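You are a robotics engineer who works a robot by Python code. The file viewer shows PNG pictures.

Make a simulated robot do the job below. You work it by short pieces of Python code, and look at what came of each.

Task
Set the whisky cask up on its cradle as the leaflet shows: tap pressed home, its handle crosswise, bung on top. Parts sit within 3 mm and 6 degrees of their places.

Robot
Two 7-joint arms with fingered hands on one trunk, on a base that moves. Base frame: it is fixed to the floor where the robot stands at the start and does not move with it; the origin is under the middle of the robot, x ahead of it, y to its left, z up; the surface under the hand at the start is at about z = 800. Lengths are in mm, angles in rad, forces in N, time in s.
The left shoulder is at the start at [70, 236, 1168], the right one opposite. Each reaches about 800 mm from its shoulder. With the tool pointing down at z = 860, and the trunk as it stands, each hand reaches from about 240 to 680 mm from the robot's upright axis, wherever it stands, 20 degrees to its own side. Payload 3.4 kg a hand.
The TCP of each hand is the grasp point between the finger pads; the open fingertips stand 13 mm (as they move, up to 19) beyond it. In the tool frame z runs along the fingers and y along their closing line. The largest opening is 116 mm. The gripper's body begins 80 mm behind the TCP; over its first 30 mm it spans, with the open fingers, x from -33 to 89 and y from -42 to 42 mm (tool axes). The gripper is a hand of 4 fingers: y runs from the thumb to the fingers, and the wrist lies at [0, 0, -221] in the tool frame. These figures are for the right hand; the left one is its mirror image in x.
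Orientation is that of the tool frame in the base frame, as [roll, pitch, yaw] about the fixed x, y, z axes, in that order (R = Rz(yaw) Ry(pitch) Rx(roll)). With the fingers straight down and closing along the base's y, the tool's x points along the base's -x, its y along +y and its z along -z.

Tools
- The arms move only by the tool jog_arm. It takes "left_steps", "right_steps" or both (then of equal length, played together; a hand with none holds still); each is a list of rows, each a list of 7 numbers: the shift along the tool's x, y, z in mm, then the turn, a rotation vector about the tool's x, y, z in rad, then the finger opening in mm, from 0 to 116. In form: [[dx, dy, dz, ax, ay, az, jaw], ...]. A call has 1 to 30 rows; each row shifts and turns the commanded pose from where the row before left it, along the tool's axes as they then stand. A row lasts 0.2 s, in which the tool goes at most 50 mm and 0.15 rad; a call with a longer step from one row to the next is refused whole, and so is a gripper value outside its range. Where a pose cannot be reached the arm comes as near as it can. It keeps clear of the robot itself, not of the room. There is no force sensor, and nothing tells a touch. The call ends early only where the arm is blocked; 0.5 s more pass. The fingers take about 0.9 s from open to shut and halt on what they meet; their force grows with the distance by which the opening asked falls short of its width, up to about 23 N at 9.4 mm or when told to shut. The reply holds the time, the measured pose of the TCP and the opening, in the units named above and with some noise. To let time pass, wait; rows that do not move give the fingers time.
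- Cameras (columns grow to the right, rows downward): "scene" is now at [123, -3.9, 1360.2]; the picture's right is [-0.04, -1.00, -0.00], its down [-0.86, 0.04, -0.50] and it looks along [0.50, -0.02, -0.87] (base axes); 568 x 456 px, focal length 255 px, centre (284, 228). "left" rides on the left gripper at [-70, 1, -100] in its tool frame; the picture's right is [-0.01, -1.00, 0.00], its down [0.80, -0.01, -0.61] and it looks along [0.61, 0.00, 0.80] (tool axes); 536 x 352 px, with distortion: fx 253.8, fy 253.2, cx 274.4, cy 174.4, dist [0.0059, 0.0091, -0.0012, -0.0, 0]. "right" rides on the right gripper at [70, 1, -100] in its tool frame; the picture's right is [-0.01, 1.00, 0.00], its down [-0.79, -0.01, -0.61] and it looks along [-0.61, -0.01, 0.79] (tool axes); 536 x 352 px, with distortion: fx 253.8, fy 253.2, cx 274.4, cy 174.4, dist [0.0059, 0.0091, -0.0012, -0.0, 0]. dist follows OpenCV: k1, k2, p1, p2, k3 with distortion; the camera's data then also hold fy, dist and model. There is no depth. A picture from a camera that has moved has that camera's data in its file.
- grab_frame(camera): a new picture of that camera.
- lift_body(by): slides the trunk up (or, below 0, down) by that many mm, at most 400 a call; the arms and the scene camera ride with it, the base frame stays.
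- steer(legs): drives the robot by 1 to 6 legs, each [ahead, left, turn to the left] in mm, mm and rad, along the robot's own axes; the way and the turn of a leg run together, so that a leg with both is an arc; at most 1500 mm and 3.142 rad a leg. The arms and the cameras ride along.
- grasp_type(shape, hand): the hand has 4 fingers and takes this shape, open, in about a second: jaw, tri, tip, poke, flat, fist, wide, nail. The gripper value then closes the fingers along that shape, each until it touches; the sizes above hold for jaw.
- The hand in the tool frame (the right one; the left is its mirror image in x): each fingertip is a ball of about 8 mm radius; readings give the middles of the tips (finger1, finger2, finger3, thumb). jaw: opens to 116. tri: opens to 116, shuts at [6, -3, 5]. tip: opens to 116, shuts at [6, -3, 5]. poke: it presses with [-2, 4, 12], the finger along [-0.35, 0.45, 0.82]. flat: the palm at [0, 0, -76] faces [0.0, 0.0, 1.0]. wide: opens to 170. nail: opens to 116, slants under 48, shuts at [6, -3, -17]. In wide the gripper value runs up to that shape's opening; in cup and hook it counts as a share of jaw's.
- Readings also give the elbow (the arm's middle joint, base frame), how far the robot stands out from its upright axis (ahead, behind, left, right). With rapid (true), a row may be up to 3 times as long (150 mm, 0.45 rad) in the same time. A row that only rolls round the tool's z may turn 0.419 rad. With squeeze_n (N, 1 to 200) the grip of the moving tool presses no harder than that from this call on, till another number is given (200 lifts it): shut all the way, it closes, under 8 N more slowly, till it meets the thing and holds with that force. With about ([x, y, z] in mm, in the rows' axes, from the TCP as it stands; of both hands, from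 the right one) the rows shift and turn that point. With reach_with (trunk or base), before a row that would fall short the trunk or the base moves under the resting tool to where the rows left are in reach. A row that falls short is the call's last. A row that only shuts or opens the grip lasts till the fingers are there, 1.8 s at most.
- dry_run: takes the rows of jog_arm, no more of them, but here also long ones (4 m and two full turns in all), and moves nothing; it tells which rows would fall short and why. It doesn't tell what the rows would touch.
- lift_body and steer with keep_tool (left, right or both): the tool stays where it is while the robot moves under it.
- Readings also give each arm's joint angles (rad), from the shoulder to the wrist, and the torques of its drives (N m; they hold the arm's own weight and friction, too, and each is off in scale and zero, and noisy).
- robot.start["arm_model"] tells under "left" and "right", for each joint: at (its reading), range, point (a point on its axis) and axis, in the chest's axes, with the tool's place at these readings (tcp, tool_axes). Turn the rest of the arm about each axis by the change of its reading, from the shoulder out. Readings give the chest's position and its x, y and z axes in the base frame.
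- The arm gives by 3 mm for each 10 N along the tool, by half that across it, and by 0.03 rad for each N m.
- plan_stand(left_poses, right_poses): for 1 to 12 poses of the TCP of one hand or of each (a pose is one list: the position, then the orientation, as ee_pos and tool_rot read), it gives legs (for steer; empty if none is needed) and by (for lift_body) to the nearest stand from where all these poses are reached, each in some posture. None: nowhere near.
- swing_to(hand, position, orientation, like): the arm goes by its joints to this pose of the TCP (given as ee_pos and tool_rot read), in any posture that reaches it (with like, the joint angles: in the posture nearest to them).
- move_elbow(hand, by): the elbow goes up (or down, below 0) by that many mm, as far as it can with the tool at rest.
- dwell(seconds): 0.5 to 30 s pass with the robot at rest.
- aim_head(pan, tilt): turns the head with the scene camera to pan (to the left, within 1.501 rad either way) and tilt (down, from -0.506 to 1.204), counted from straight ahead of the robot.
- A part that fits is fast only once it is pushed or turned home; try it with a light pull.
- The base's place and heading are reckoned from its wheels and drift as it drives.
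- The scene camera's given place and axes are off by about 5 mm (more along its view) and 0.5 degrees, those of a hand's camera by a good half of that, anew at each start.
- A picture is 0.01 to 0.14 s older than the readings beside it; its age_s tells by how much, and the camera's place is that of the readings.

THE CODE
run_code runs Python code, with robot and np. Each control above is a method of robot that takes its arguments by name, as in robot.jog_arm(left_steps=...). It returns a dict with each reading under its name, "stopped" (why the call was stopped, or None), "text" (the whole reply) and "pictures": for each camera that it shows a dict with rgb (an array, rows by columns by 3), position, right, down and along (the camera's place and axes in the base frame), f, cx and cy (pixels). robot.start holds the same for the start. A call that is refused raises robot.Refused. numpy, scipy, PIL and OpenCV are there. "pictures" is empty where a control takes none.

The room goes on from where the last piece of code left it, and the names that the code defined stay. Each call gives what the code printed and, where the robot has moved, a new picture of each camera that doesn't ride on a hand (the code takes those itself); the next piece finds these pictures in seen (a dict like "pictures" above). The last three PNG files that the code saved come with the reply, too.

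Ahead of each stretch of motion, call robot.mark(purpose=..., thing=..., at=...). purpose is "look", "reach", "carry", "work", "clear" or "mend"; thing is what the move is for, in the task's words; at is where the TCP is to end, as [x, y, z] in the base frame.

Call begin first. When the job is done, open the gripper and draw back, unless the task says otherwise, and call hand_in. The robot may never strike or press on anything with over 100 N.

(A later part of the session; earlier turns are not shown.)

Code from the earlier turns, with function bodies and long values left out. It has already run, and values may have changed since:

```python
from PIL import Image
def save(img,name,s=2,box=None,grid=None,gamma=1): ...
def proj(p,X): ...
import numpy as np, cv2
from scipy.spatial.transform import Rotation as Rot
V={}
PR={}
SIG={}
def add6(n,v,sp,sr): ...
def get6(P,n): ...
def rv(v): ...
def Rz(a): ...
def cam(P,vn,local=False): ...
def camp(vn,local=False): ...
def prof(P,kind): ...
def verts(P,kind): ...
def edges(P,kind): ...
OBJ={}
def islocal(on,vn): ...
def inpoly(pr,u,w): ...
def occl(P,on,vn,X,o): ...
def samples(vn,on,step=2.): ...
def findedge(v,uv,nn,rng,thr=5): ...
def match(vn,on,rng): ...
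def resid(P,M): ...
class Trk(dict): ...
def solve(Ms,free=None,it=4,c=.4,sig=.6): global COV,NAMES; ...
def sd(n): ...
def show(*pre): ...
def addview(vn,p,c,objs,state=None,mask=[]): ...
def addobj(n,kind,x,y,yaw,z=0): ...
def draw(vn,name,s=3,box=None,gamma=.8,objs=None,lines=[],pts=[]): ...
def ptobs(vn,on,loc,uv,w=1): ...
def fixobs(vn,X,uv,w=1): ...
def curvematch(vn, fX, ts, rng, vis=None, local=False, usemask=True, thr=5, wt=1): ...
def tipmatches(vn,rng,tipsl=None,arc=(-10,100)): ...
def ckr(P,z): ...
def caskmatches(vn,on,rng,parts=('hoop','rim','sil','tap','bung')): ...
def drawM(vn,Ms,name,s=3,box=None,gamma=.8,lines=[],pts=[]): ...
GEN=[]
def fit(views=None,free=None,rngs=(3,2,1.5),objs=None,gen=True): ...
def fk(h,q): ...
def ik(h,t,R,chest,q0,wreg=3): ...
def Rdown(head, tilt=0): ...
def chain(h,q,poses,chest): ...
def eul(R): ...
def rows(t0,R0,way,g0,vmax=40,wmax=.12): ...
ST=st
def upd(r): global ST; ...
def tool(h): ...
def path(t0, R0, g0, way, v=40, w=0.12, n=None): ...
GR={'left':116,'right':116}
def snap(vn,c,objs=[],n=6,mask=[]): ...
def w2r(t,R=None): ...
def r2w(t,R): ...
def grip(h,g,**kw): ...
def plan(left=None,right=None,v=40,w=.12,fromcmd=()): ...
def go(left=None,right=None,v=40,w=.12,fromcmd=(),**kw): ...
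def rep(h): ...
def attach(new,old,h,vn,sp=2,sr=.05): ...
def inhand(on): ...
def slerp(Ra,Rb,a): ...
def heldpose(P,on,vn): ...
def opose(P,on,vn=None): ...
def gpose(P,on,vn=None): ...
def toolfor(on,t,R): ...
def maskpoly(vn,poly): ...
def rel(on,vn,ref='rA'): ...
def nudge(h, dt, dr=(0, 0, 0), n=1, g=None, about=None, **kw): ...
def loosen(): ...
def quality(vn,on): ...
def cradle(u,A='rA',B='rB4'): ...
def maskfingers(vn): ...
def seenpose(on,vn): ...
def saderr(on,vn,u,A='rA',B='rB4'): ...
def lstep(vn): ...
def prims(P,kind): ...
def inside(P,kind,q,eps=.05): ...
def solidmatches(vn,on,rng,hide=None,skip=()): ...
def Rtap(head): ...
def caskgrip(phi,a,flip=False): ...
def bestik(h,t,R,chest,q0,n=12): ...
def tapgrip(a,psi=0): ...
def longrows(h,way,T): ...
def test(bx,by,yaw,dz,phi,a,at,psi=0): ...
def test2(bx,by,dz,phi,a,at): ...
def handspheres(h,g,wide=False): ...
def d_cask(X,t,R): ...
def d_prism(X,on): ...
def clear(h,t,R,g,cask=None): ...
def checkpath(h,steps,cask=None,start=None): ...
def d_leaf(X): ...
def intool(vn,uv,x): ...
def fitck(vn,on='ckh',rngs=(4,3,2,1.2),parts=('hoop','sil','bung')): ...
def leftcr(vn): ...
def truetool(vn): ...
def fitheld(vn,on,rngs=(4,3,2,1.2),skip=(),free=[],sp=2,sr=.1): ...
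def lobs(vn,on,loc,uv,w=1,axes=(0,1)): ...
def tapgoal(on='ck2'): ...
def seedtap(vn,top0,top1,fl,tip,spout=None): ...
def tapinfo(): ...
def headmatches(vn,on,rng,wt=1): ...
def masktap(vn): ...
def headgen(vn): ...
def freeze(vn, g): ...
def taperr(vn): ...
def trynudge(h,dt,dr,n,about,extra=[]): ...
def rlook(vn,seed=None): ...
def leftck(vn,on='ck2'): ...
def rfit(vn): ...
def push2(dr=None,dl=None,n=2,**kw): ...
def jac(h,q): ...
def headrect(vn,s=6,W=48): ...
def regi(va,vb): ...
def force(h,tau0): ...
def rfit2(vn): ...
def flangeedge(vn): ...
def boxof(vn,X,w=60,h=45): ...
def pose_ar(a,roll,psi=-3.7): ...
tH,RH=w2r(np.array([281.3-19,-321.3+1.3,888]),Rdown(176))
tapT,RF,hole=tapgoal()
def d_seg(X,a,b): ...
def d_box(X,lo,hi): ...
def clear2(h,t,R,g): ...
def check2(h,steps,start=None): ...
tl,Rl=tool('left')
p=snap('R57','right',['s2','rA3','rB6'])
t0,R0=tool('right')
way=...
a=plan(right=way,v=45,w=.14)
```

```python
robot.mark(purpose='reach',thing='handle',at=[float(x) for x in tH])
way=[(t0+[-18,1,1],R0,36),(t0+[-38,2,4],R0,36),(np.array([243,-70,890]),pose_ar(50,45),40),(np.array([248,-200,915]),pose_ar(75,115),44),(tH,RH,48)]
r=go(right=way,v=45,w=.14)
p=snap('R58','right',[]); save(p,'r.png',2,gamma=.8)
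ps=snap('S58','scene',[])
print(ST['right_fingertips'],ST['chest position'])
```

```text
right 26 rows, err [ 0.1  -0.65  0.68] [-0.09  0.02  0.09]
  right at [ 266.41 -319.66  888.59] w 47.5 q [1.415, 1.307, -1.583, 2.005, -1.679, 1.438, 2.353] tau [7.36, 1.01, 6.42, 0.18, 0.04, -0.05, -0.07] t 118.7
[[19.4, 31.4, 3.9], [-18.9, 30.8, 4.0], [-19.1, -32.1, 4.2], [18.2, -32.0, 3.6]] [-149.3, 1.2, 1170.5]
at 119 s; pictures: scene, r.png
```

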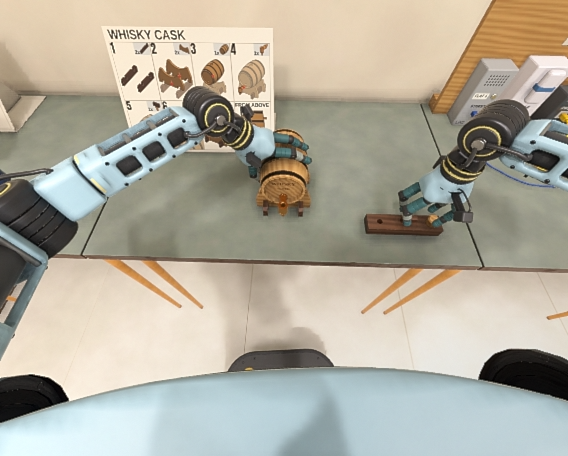

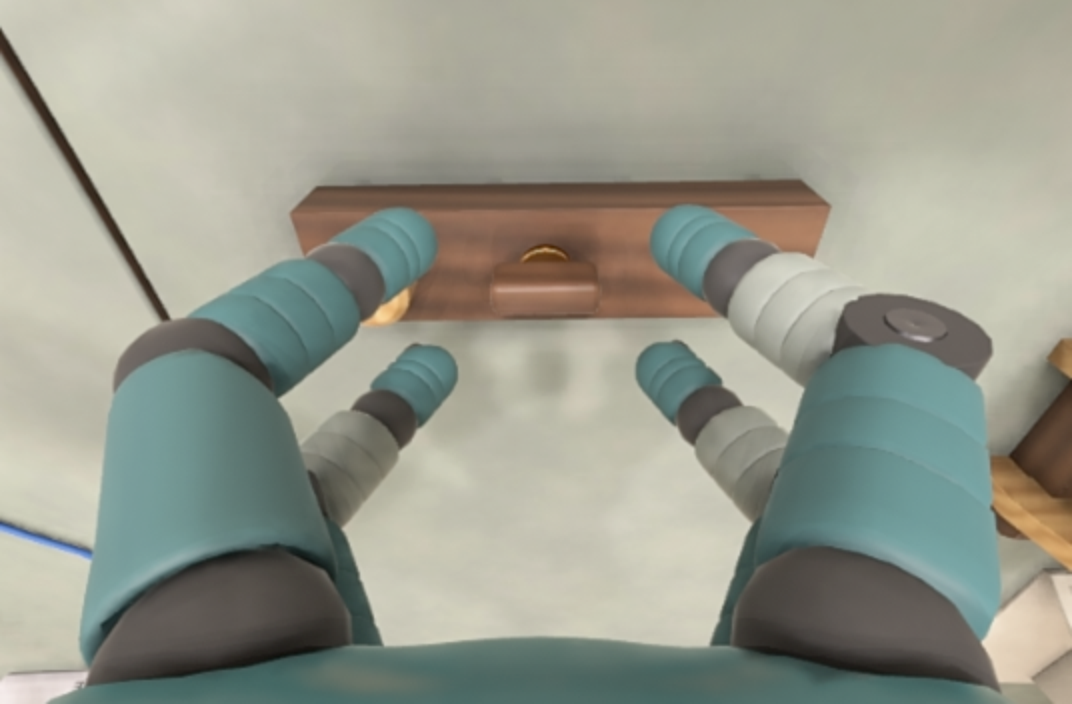

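```python
loosen()
Ms=solidmatches('R58','hd',3); drawM('R58',Ms,'a.png',10,(230,105,320,170))
save(V['R58']['img'],'b.png',10,(230,105,320,170),grid=10,gamma=.7)
print([ (k,SIG.get(k)) for k in PR if k.startswith(('h_','hd.','b_'))])
print(Ms[0].keys(), len(Ms))
import dis
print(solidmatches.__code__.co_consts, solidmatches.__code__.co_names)
save(V['S58']['img'],'c.png',8,(230,130,340,230),grid=10,gamma=.8)
```

```text
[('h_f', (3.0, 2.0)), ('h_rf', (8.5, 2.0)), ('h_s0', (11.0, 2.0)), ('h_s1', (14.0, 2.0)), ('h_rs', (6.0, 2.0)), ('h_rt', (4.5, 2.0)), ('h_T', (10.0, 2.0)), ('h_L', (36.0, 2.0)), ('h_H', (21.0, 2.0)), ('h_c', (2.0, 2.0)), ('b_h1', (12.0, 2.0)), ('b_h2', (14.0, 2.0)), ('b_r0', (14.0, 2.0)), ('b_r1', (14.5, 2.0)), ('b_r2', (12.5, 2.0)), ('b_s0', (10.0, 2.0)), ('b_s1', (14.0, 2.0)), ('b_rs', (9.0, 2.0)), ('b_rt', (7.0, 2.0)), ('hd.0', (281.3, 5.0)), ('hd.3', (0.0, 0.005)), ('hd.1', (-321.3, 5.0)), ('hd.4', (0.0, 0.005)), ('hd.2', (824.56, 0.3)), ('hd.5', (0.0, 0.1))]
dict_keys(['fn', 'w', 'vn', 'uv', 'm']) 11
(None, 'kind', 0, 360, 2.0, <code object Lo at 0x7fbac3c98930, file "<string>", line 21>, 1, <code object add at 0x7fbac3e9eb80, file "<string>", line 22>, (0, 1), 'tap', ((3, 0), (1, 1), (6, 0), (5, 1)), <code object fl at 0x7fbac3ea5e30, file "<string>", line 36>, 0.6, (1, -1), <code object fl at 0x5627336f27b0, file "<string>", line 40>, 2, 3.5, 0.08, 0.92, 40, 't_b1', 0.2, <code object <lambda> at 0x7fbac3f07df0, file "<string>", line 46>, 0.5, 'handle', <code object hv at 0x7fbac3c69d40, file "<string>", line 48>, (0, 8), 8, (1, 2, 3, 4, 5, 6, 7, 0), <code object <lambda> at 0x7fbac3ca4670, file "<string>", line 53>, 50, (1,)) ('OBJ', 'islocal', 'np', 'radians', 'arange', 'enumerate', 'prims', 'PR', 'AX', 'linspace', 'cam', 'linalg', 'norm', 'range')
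at 119 s; pictures: a.png, b.png, c.png
```

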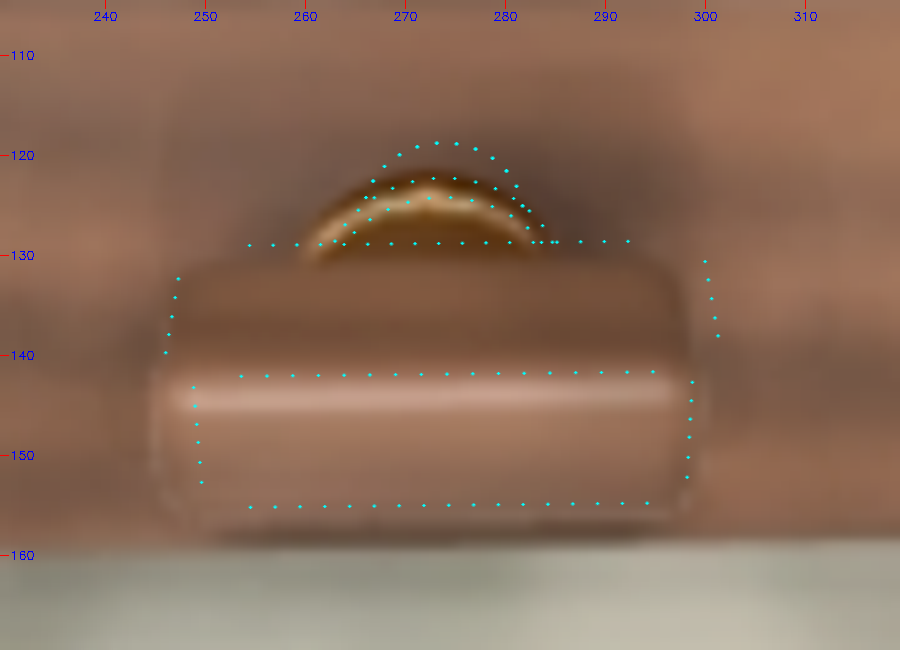

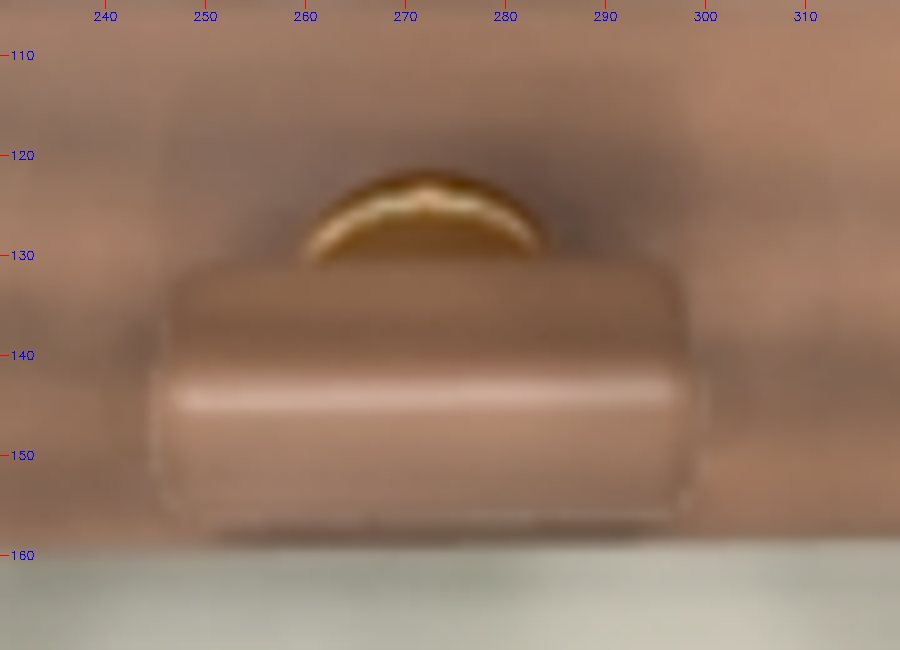

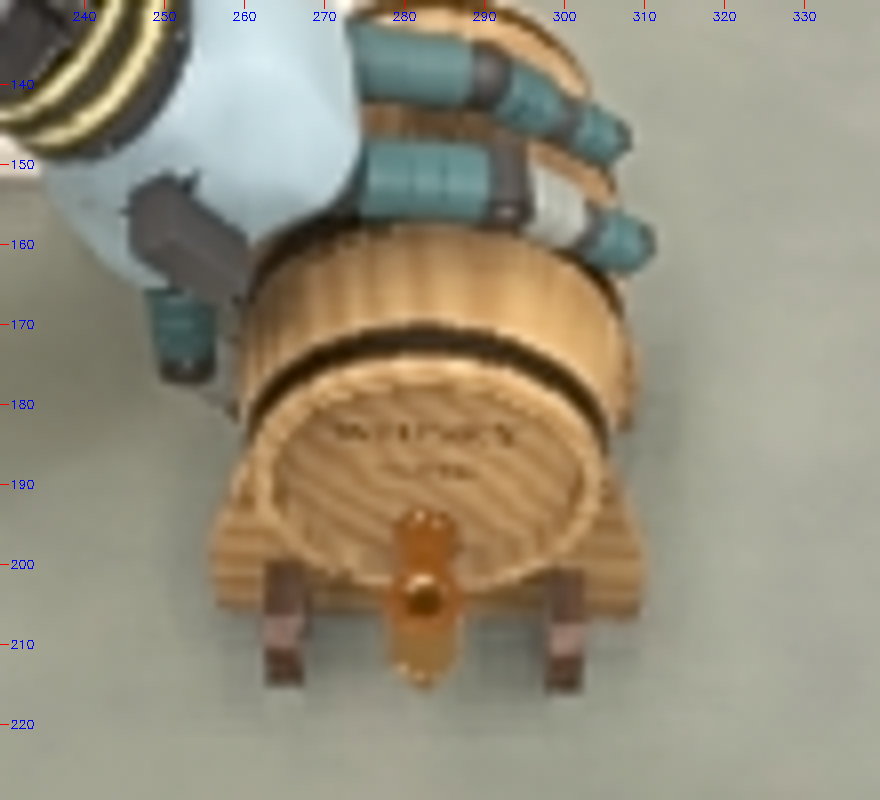

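```python
PR['hd.0']=282.1; PR['hd.1']=-322.1; PR['h_H']=21.7; PR['h_rf']=9.2; PR['h_f']=3.4; PR['h_L']=36
Rw=Rdown(176); tw=np.array([282.1,-322.1,838.5])-Rw@[-19,-0.3,4]
tG,RG=w2r(tw,Rw); print(tG)
robot.mark(purpose='reach',thing='handle',at=[float(x) for x in tG])
r=go(right=[(tG,RG,48)],v=18)
p=snap('R59','right',[]); Ms=solidmatches('R59','hd',3,skip=(1,2))
X=np.array(ST['right_fingertips']); t,R=r2w(*tool('right'))
drawM('R59',Ms,'a.png',6,(190,120,360,230),pts=list(X@R.T+t))
```

```text
[ 267.17 -319.46  842.41]
right 4 rows, err [1.7  0.49 0.8 ] [-0.14  0.09  0.07]
  right at [ 268.88 -318.97  843.2 ] w 47.5 q [1.326, 1.271, -1.625, 1.95, -1.751, 1.332, 2.349] tau [7.11, 2.31, 6.39, 0.61, -0.02, -0.1, -0.08] t 120.2
at 120 s; pictures: scene, a.png
```

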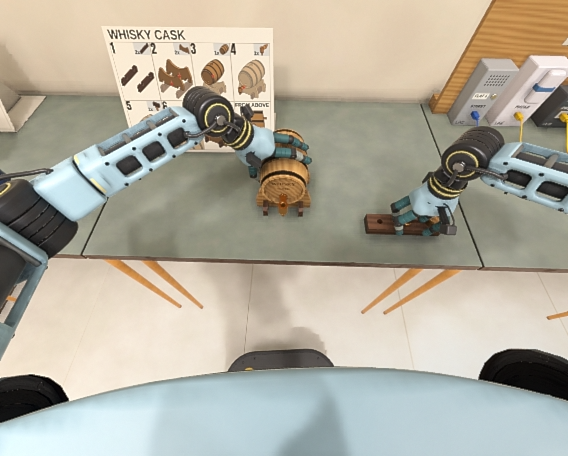

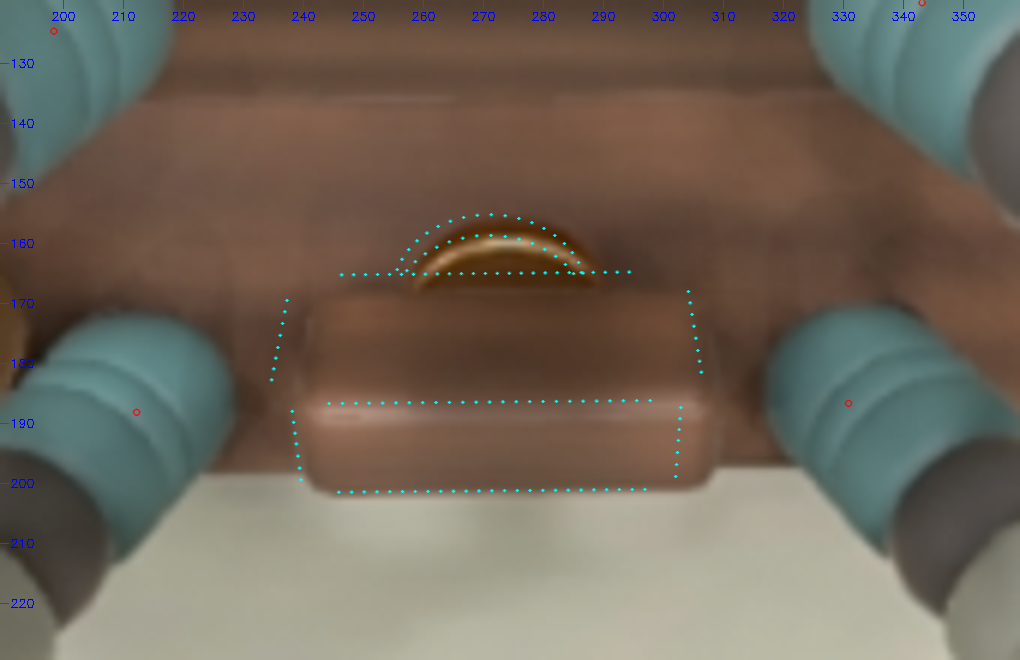

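```python
grip('right',0,squeeze_n=200)
p=snap('R60','right',[]); Ms=solidmatches('R60','hd',3,skip=(1,2))
X=np.array(ST['right_fingertips']); t,R=r2w(*tool('right'))
drawM('R60',Ms,'a.png',6,(190,100,360,230),pts=list(X@R.T+t))
```

```text
right at [ 268.8  -318.95  843.22] w 8.1 q [1.326, 1.272, -1.625, 1.95, -1.751, 1.332, 2.349] tau [7.62, 2.01, 6.24, 0.4, 0.01, -0.05, -0.07] t 125.4
[[19.7, 5.8, 4.6], [-19.0, 23.6, 4.3], [-19.6, -23.2, 4.4], [19.0, -3.9, 4.1]]
at 128 s; pictures: scene, a.png
```

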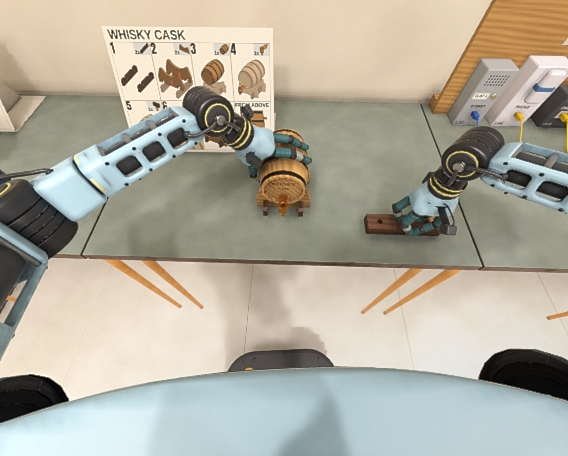

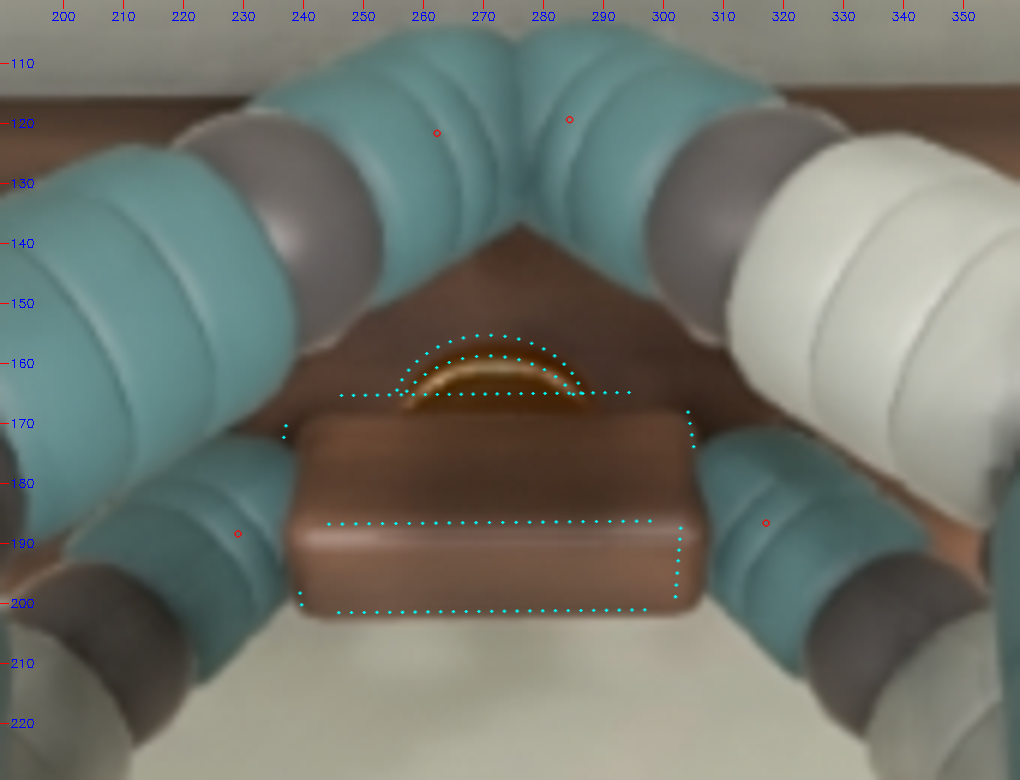

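```python
def handgap(tr,Rr,gr):
    tl,Rl=TL; A=handspheres('right',gr); B=handspheres('left',112); XA=A[:,:3]@Rr.T+tr; XB=B[:,:3]@Rl.T+tl
    D=np.linalg.norm(XA[:,None]-XB[None],axis=2)-A[:,3][:,None]-B[:,3][None]; return D.min()
TL=tool('left')
tapT,RF,hole=tapgoal(); sock=tapT+RF@[0,0,PR['t_b1']]; print(sock)
t0,R0=tool('right'); Rw=Rdown(176.6)
tA,RA=w2r(sock+[0,0,34]-Rw@[-19.3,0,18],Rw); tS,_=w2r(sock-Rw@[-19.3,0,18],Rw)
way=[(t0+[0,0,14],R0,0),(t0+[0,2,32],R0,0),(np.array([272,-200,930]),RA,0),(np.array([281,-70,948]),RA,0),(tA,RA,0)]
a=plan(right=way,v=40); print(len(a['right_steps'])); print(np.round(a['right_steps'],1)[:,:3].tolist())
print(robot.dry_run(**a)['text'][:300]); print(check2('right',a['right_steps']))
print(handgap(tA,RA,30),handgap(tS,RA,30),clear2('right',tS,RA,44))
a2=plan(right=way+[(tS,RA,0)],v=40); print(robot.dry_run(**a2)['text'][:100])
chain('right',np.array(ST['right_joint angles']),[('mid',way[2][0],RA),('hover',tA,RA),('seat',tS,RA)],np.array(ST['chest position']))
print(ST['left_elbow'], TL[0]-221*TL[1][:,2])
```

```text
[302.67 -18.18 885.67]
10
[[0.1, 0.4, -21.8], [0.9, 13.8, -27.1], [1.7, 35.6, -18.7], [1.8, 43.9, -13.4], [1.1, 39.1, -8.9], [0.4, 38.1, -7.3], [-0.3, 38.9, -5.4], [-1.0, 38.6, -2.1], [-2.8, 37.9, 5.6], [-1.8, 17.0, 4.7]]
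every row is in reach
right fingertips at the last pose, as now bent (base frame): [[269.0, -9.0, 935.0], [308.0, 5.0, 935.0], [305.0, -41.0, 935.0], [269.0, -18.0, 935.0]]
{'cask': (17.0, 9), 'tap': (34.4, 9), 'holder': (16.6, 0), 'bung': (30.0, 0)}
15.353981336200448 20.477584628904538 {'cask': np.float64(16.116857231576915), 'tap': np.float64(16.27584792980875), 'holder': np.float64(177.48763899594522), 'bung': np.float64(307.04417961449985)}
every row is in reach
right fingertips at the last pose, as now bent (base frame): [[269.0, -9.0, 90
   right mid [ 1.48  0.98 -1.53  2.02 -1.63  1.56  2.67] err 0.0 elbow [  92. -446. 1156.] ext 357
   right hover [ 1.21  0.3  -1.21  1.66 -1.89  1.84  2.89] err 0.6 elbow [ 173. -289. 1087.] ext 432
   right seat [ 1.1   0.28 -1.18  1.65 -2.01  1.83  2.85] err 0.3 elbow [ 163. -286. 1058.] ext 434
[156.7, 332.2, 1072.9] [ 364.08  106.48 1084.86]
at 132 s; pictures: scene
```

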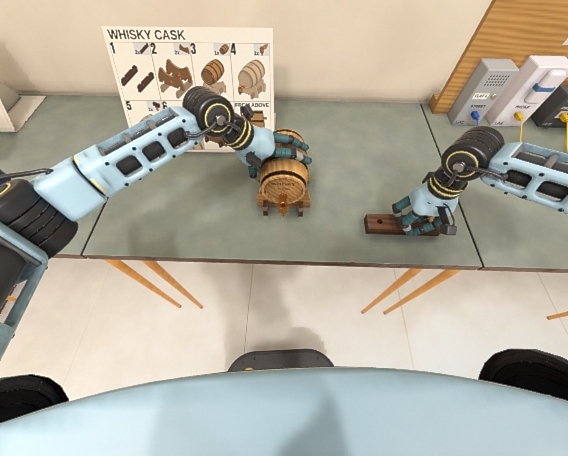

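```python
t0,R0=tool('right'); up=R0.T@np.array([0,0,1.])
rows=[[*map(float,up*d),0,0,0,0] for d in (7,12,15)]
way=[(np.array([270,-290,900]),RA,0),(np.array([274,-190,932]),RA,0),(np.array([283,-70,946]),RA,0),(tA,RA,0)]
rows+=path(t0+[0,0,34],R0,0,way,v=38)
print(np.round(rows,1)[:,:3].tolist())
robot.mark(purpose='carry',thing='handle',at=[float(x) for x in tA])
upd(robot.jog_arm(right_steps=rows)); rep('right'); rep('left'); print(tool('right')[0]-tA, ST['right_fingertips'])
p=snap('R61','right',['s2','rA3','rB6']); save(p,'r.png',2,gamma=.8); save(p,'r2.png',8,(220,110,330,215),grid=10,gamma=.7)
```

```text
[[0.0, -0.0, -7.0], [0.0, -0.0, -12.0], [0.0, -0.0, -15.0], [0.5, 14.8, -13.3], [0.9, 29.9, -16.9], [0.9, 33.4, -12.3], [0.9, 34.8, -9.2], [0.4, 34.6, -6.3], [-0.1, 35.1, -5.5], [-0.5, 35.3, -4.0], [-0.9, 35.1, -1.3], [-1.6, 34.9, 4.7], [-0.9, 15.7, 3.6]]
  right at [290.02 -16.96 937.43] w 8.1 q [1.553, 0.367, -1.576, 1.691, -1.593, 1.559, 2.965] tau [11.07, 0.47, 6.77, -0.39, 0.01, -0.06, -0.09] t 138.0
  left at [410.19 -16.89 907.59] w 110.2 q [1.147, 0.449, -1.237, 1.459, -1.775, 1.044, -0.675] tau [11.29, 0.27, 3.42, 1.91, 0.1, 0.28, -0.04] t 138.0
[ 0.95 -0.77 -0.29] [[19.7, 5.8, 4.6], [-19.0, 23.6, 4.3], [-19.6, -23.2, 4.4], [19.0, -3.9, 4.1]]
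at 141 s; pictures: scene, r.png, r2.png
```

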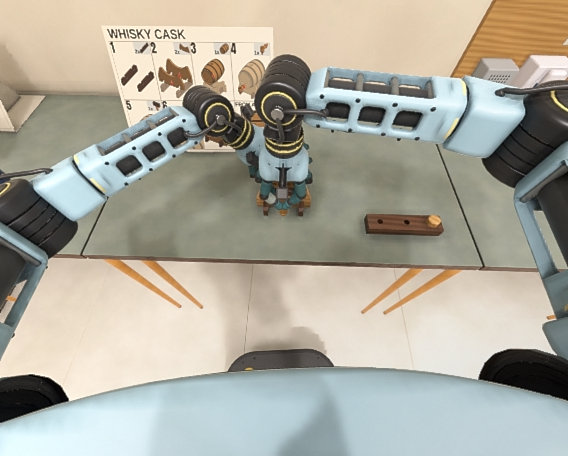

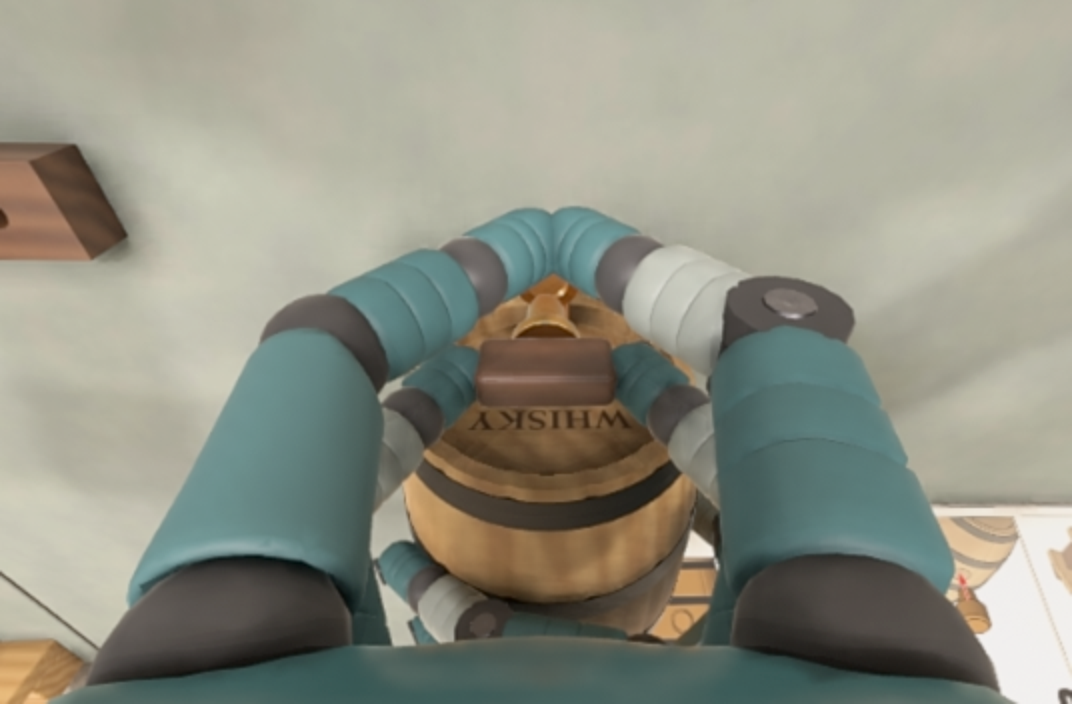

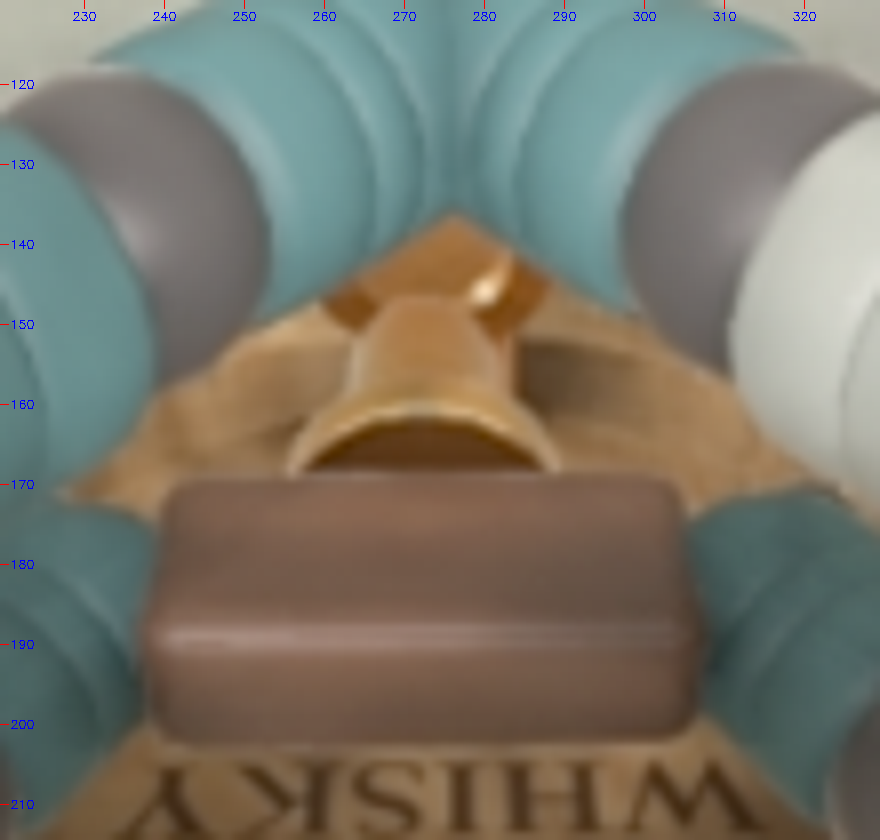

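```python
loosen()
# shape + pose of the handle in the holder from four views
hp=['h_T','h_L','h_H','h_rf','h_f','h_c']
for k in hp: SIG[k]=(PR[k],1.5)
for vn in ('R58','R59'): maskfingers(vn) if False else None
for rr in (3,2,1.5):
    Ms=sum([solidmatches(vn,'hd',rr,skip=(1,2)) for vn in ('R37','R40','R58','R59')],[])
    solve(Ms,['hd']+hp+['v_R58','v_R59'],c=max(.4,rr/3))
show('hd'); show('v_R58'); show('v_R59'); print({k:round(PR[k],2) for k in hp})
ims=[]
for vn in ('R37','R40','R58','R59'):
    drawM(vn,[M for M in Ms if M['vn']==vn],'t.png',6,boxof(vn,[282,-322,835],48,36)); ims.append(np.array(Image.open('t.png'))[:420,:570])
Image.fromarray(np.vstack([np.hstack(ims[:2]),np.hstack(ims[2:])])).save('a.png')
```

```text
hd [ 281.99 -321.57  824.81] [-0.18 -0.35  0.34] +- [0.21 0.11 0.22] [0.18 0.19 0.23]
v_R58 [ 0.16  0.36 -0.24] [0.04 0.01 0.02] +- [0.43 0.32 0.49] [0.1  0.1  0.11]
v_R59 [-0.8  -0.24  0.  ] [-0.01  0.07 -0.03] +- [0.42 0.27 0.36] [0.11 0.11 0.11]
{'h_T': np.float64(10.13), 'h_L': np.float64(34.31), 'h_H': np.float64(20.95), 'h_rf': np.float64(9.95), 'h_f': np.float64(4.46), 'h_c': np.float64(0.22)}
at 141 s; pictures: t.png, a.png
```

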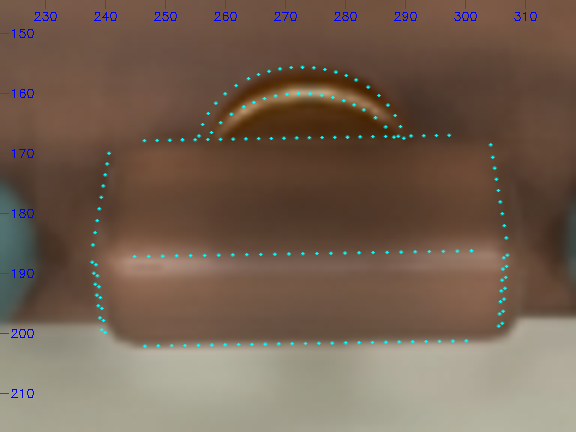

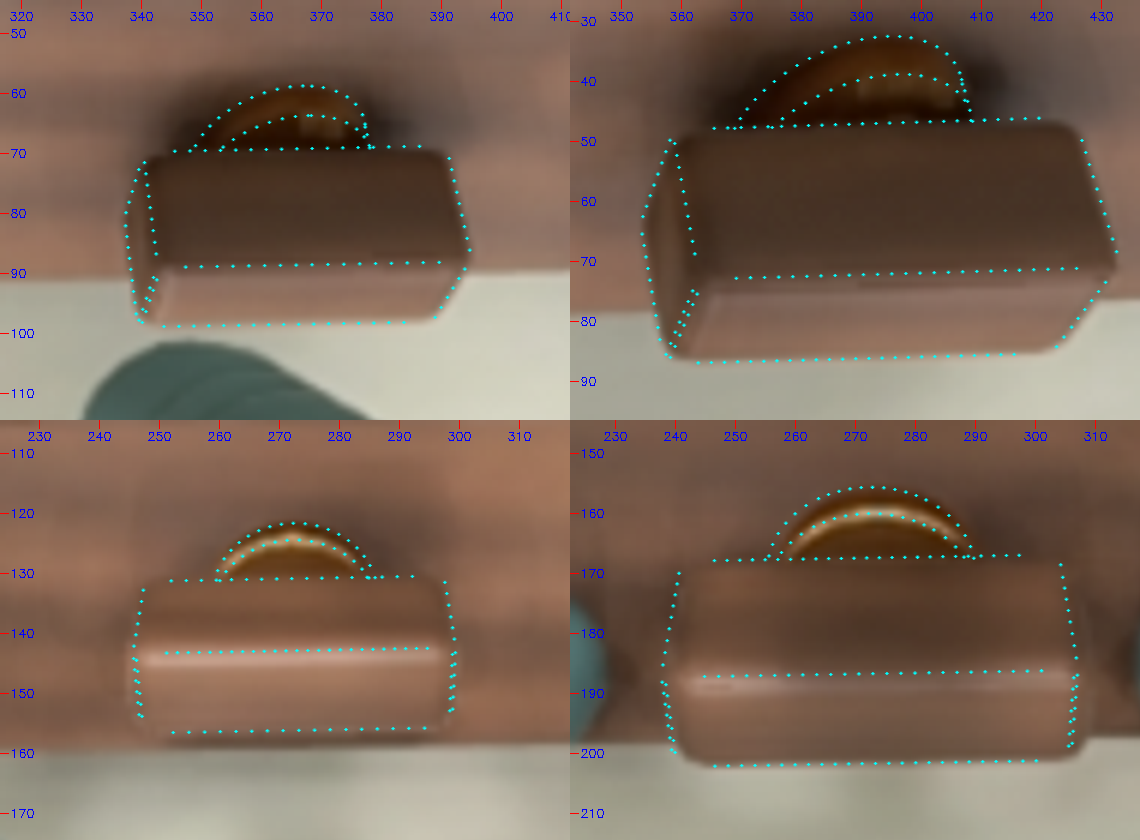

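```python
tt,Rt=truetool('R59'); tt,Rt=r2w(tt,Rt) if False else (tt,Rt)
print(truetool('R59')[0],V['R59']['tool']['right'][0],cam(PR,'R59')[0],cam(PR,'R59',True)[0])
th,Rh=gpose(PR,'hd'); OBJ['hdh']=dict(kind='handle',hand='right',R0=Rt.T@Rh); add6('hdh',[*(Rt.T@(th-tt)),0,0,0],.6,.015); print(inhand('hdh'))
PR['hdh.1']=-0.55
PR['h_s1']=17; PR['h_s0']=14; PR['h_rs']=5.7; PR['h_rt']=4.4; PR['h_L']=35
tapT,RF,hole=tapgoal(); OBJ['tap2']=dict(kind='tap',R0=RF); add6('tap2',[*tapT,0,0,0],1,.01)
V['R61']['mask'][:]=False
Ms=solidmatches('R61','hdh',1)+solidmatches('R61','tap2',1)
drawM('R61',Ms,'a.png',10,(225,125,320,210))
Ms=headmatches('R61','ck2',1)+caskmatches('R61','ck2',1,('hoop','sil'))
drawM('R61',Ms,'b.png',5,(180,120,370,330))
```

```text
[ 263.94 -320.27  843.21] [ 268.88 -318.97  843.2 ] [ 196.17 -313.7   941.87] [ 201.02 -312.13  941.79]
(array([-18.14,   0.  ,  18.36]), array([[-1.  ,  0.01,  0.01],
       [ 0.01,  1.  , -0.  ],
       [-0.01, -0.  , -1.  ]]))
at 141 s; pictures: a.png, b.png
```

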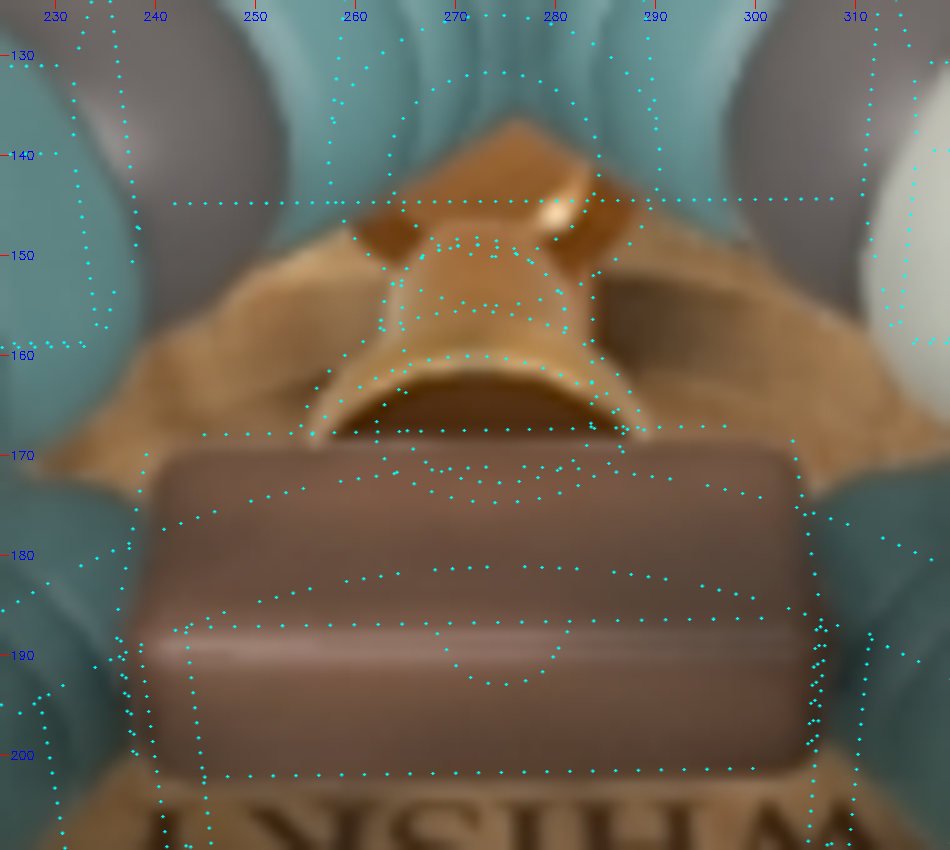

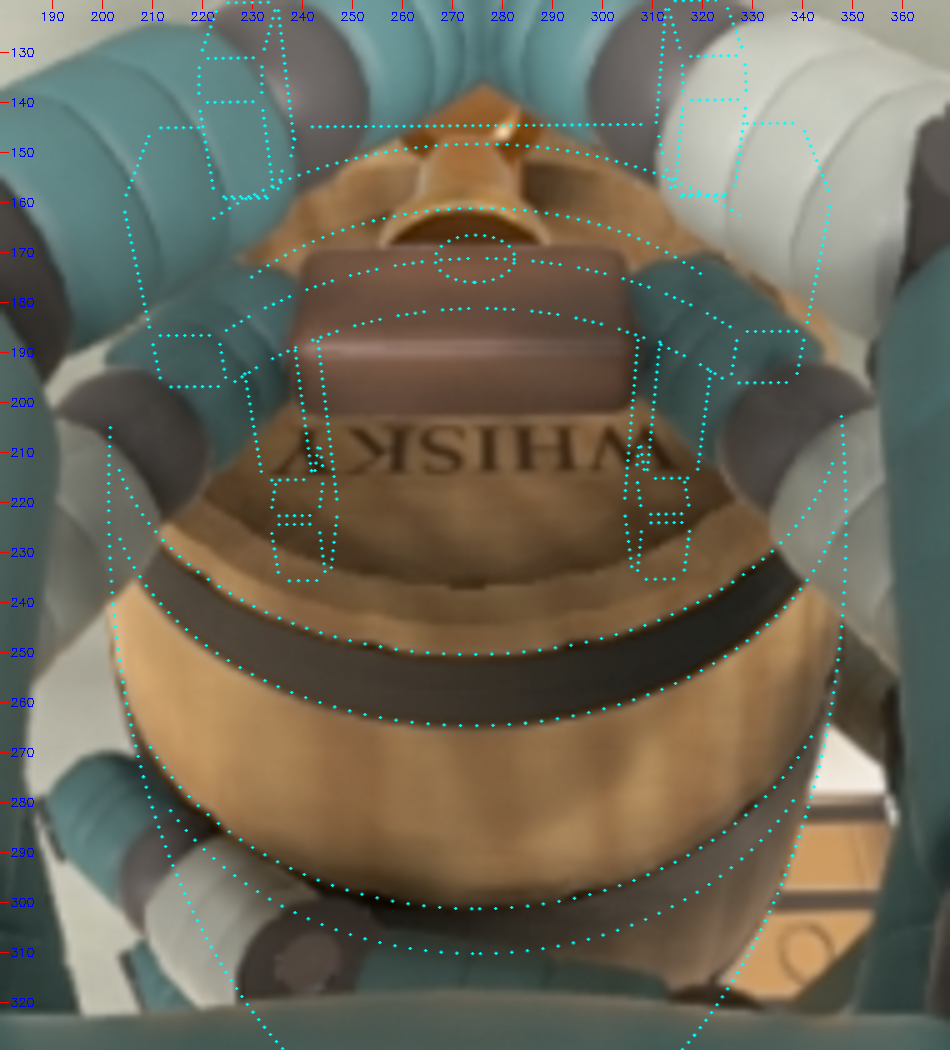

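```python
V['R61']['objs']=[]
def hdobs(vn,dv=0,du=0):
    c=V[vn]; return [lobs(vn,'hdh',(-PR['h_T']/2,0,PR['h_f']),(272.5+du,168.6+dv)),lobs(vn,'hdh',(PR['h_T']/2,0,PR['h_H']),(272.4+du,202.3+dv))]
add6('hdh',get6(PR,'hdh'),.5,.004)
solve(hdobs('R61'),['hdh'],c=3); print(inhand('hdh'))
def stemtip(vn,L): 
    t,R=gpose(PR,'hdh',vn); return proj(camp(vn,True),t+R@[-PR['h_rt'],0,-L])[0]
for L in (15,16,17,18,19,20,21): print(L,stemtip('R61',L))
def hderr(vn,L=None):
    t,R=seenpose('hdh',vn); ts,Rs=gpose(PR,'tap2'); s=ts+Rs@[0,0,PR['t_b1']]; L=L or PR['h_s1']
    print('tip',Rs.T@(t+R@[0,0,-L]-s),'collar',Rs.T@(t-s),'rot',np.degrees(Rot.from_matrix(R@Rs.T).as_rotvec())); return Rs.T@(t+R@[0,0,-L]-s)
hderr('R61',19)
maskfingers('R61'); maskpoly('R61',[(180,100),(370,100),(370,232),(330,232),(300,205),(245,205),(215,232),(180,232)]); maskpoly('R61',[(180,262),(210,268),(250,298),(330,305),(330,352),(180,352)])
for rr in (2,1.5):
    Ms=caskmatches('R61','ck2',rr,('hoop','sil')); solve(Ms,['v_R61'],c=.5)
show('v_R61'); hderr('R61',19)
Ms2=solidmatches('R61','hdh',1); V['R61']['mask'][:]=False
drawM('R61',solidmatches('R61','hdh',1)+solidmatches('R61','tap2',1,skip=(1,2,3,4,5,6)),'a.png',14,(245,130,300,180),gamma=.7)
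```

```text
(array([-18.44,  -0.2 ,  18.18]), array([[-1.  ,  0.01,  0.01],
       [ 0.01,  1.  , -0.  ],
       [-0.01, -0.  , -1.  ]]))
15 [272.27 150.53]
16 [272.27 149.67]
17 [272.28 148.82]
18 [272.28 147.98]
19 [272.29 147.15]
20 [272.29 146.33]
21 [272.3  145.52]
tip [ 0.4  -0.95 14.54] collar [ 0.33 -0.9  33.54] rot [-0.15 -0.21  0.33]
v_R61 [ 0.    0.23 -0.21] [0.02 0.01 0.05] +- [0.39 0.3  0.37] [0.11 0.1  0.09]
tip [ 0.37 -0.6  14.32] collar [ 0.3  -0.56 33.32] rot [-0.13 -0.2   0.37]
at 141 s; pictures: a.png
```

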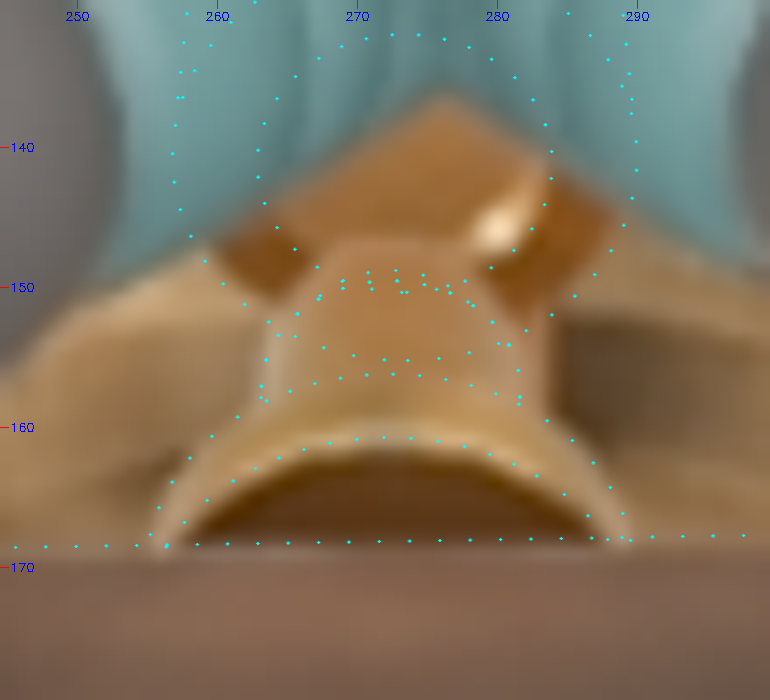

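```python
PR['h_s1']=19.5; PR['h_s0']=15.8
d=RF@[-0.6,0.6,-11.8]
robot.mark(purpose='carry',thing='handle',at=[float(x) for x in tool('right')[0]+d])
push2(d,None,n=2)
def hlook(vn):
    snap(vn,'right',[]); loosen(); maskfingers(vn)
    maskpoly(vn,[(180,100),(370,100),(370,240),(330,240),(300,205),(245,205),(215,240),(180,240)])
    for rr in (3,2,1.5):
        Ms=caskmatches(vn,'ck2',rr,('hoop','sil')); solve(Ms,['v_'+vn],c=.5)
    show('v_'+vn); e=hderr(vn); drawM(vn,Ms,'b.png',4,(170,120,380,330)); V[vn]['mask'][:]=False
    drawM(vn,solidmatches(vn,'hdh',1)+solidmatches(vn,'tap2',1,skip=(1,2,3,4,5,6)),'a.png',14,(245,130,300,180),gamma=.7); return e
e=hlook('R62')
```

```text
right moved [ -2.34   0.39 -10.99] [-0.03 -0.09  0.03]
  right at [287.8  -16.57 926.56] w 8.1 q [1.536, 0.365, -1.592, 1.693, -1.613, 1.539, 2.967] tau [10.97, 0.54, 6.82, 0.0, -0.02, -0.1, -0.08] t 144.9
left moved [-0.01  0.    0.  ] [-0.    0.   -0.01]
  left at [410.21 -16.98 907.63] w 110.0 q [1.145, 0.449, -1.237, 1.459, -1.775, 1.044, -0.675] tau [11.31, 0.1, 3.24, 1.98, 0.12, 0.32, -0.01] t 144.9
v_R62 [ 0.65  0.16 -0.53] [ 0.02  0.06 -0.1 ] +- [0.31 0.28 0.33] [0.11 0.09 0.08]
tip [-1.45 -0.43  2.  ] collar [-1.54 -0.38 21.5 ] rot [-0.15 -0.26  0.26]
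at 148 s; pictures: scene, b.png, a.png
```

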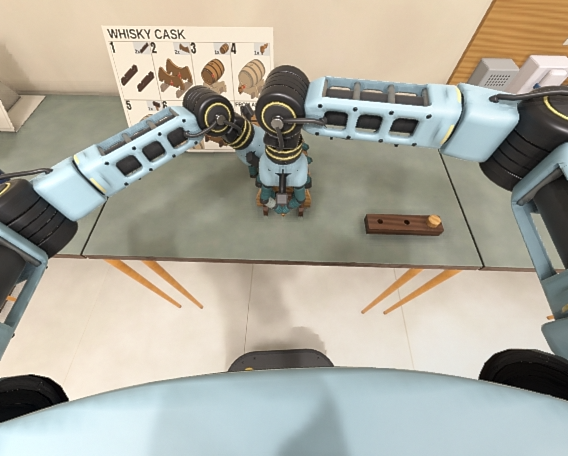

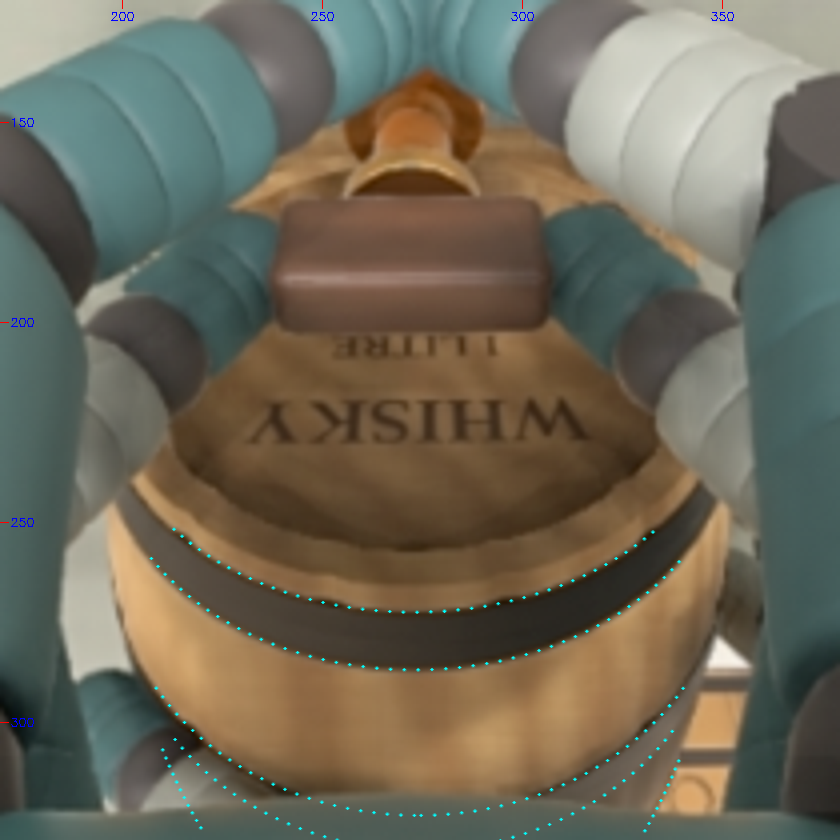

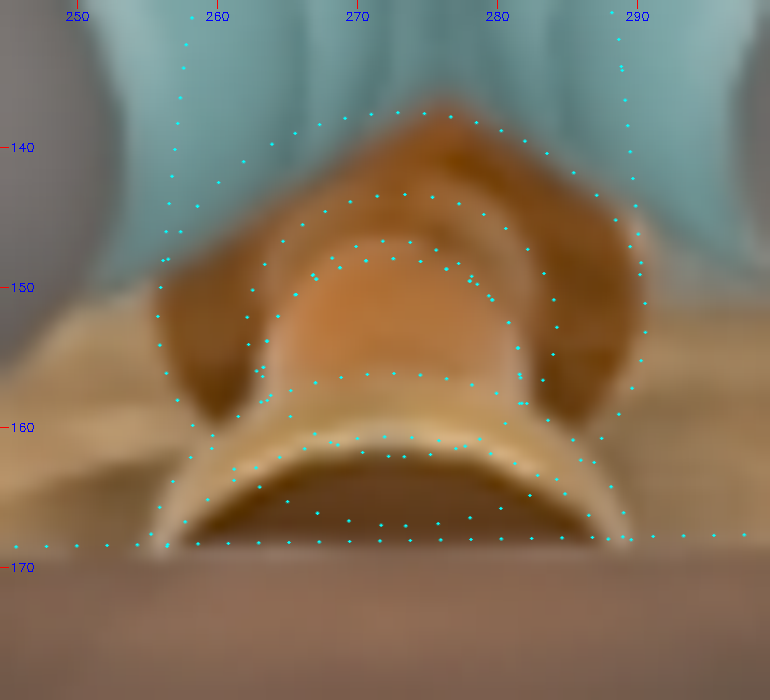

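```python
TR1=np.array(ST['right_joint torques']); TL1=np.array(ST['left_joint torques'])
d=RF@[0.7,0.3,-9]
robot.mark(purpose='carry',thing='handle',at=[float(x) for x in tool('right')[0]+d])
push2(d,None,n=3); print(force('right',TR1),force('left',TL1))
e=hlook('R63')
```

```text
right moved [ 1.02 -0.13 -9.38] [-0.03 -0.02 -0.06]
  right at [288.83 -16.49 916.59] w 8.1 q [1.522, 0.361, -1.602, 1.682, -1.628, 1.525, 2.964] tau [10.81, -0.3, 6.67, -0.41, -0.08, -0.15, -0.11] t 151.9
left moved [-0.05  0.06  0.08] [ 0.01 -0.01 -0.06]
  left at [410.16 -16.9  907.71] w 110.0 q [1.145, 0.449, -1.237, 1.459, -1.775, 1.044, -0.677] tau [11.37, 0.24, 3.32, 1.96, 0.1, 0.26, -0.07] t 151.9
[ 0.57  1.37 -0.74 -0.24  0.05  0.03] [ 0.18  0.19  0.04 -0.06 -0.03 -0.05]
v_R63 [1.18 0.36 0.01] [ 0.04  0.05 -0.02] +- [0.35 0.28 0.32] [0.11 0.1  0.1 ]
tip [ 0.17 -0.15 -6.84] collar [ 0.07 -0.1  12.66] rot [-0.16 -0.28  0.27]
at 155 s; pictures: scene, b.png, a.png
```

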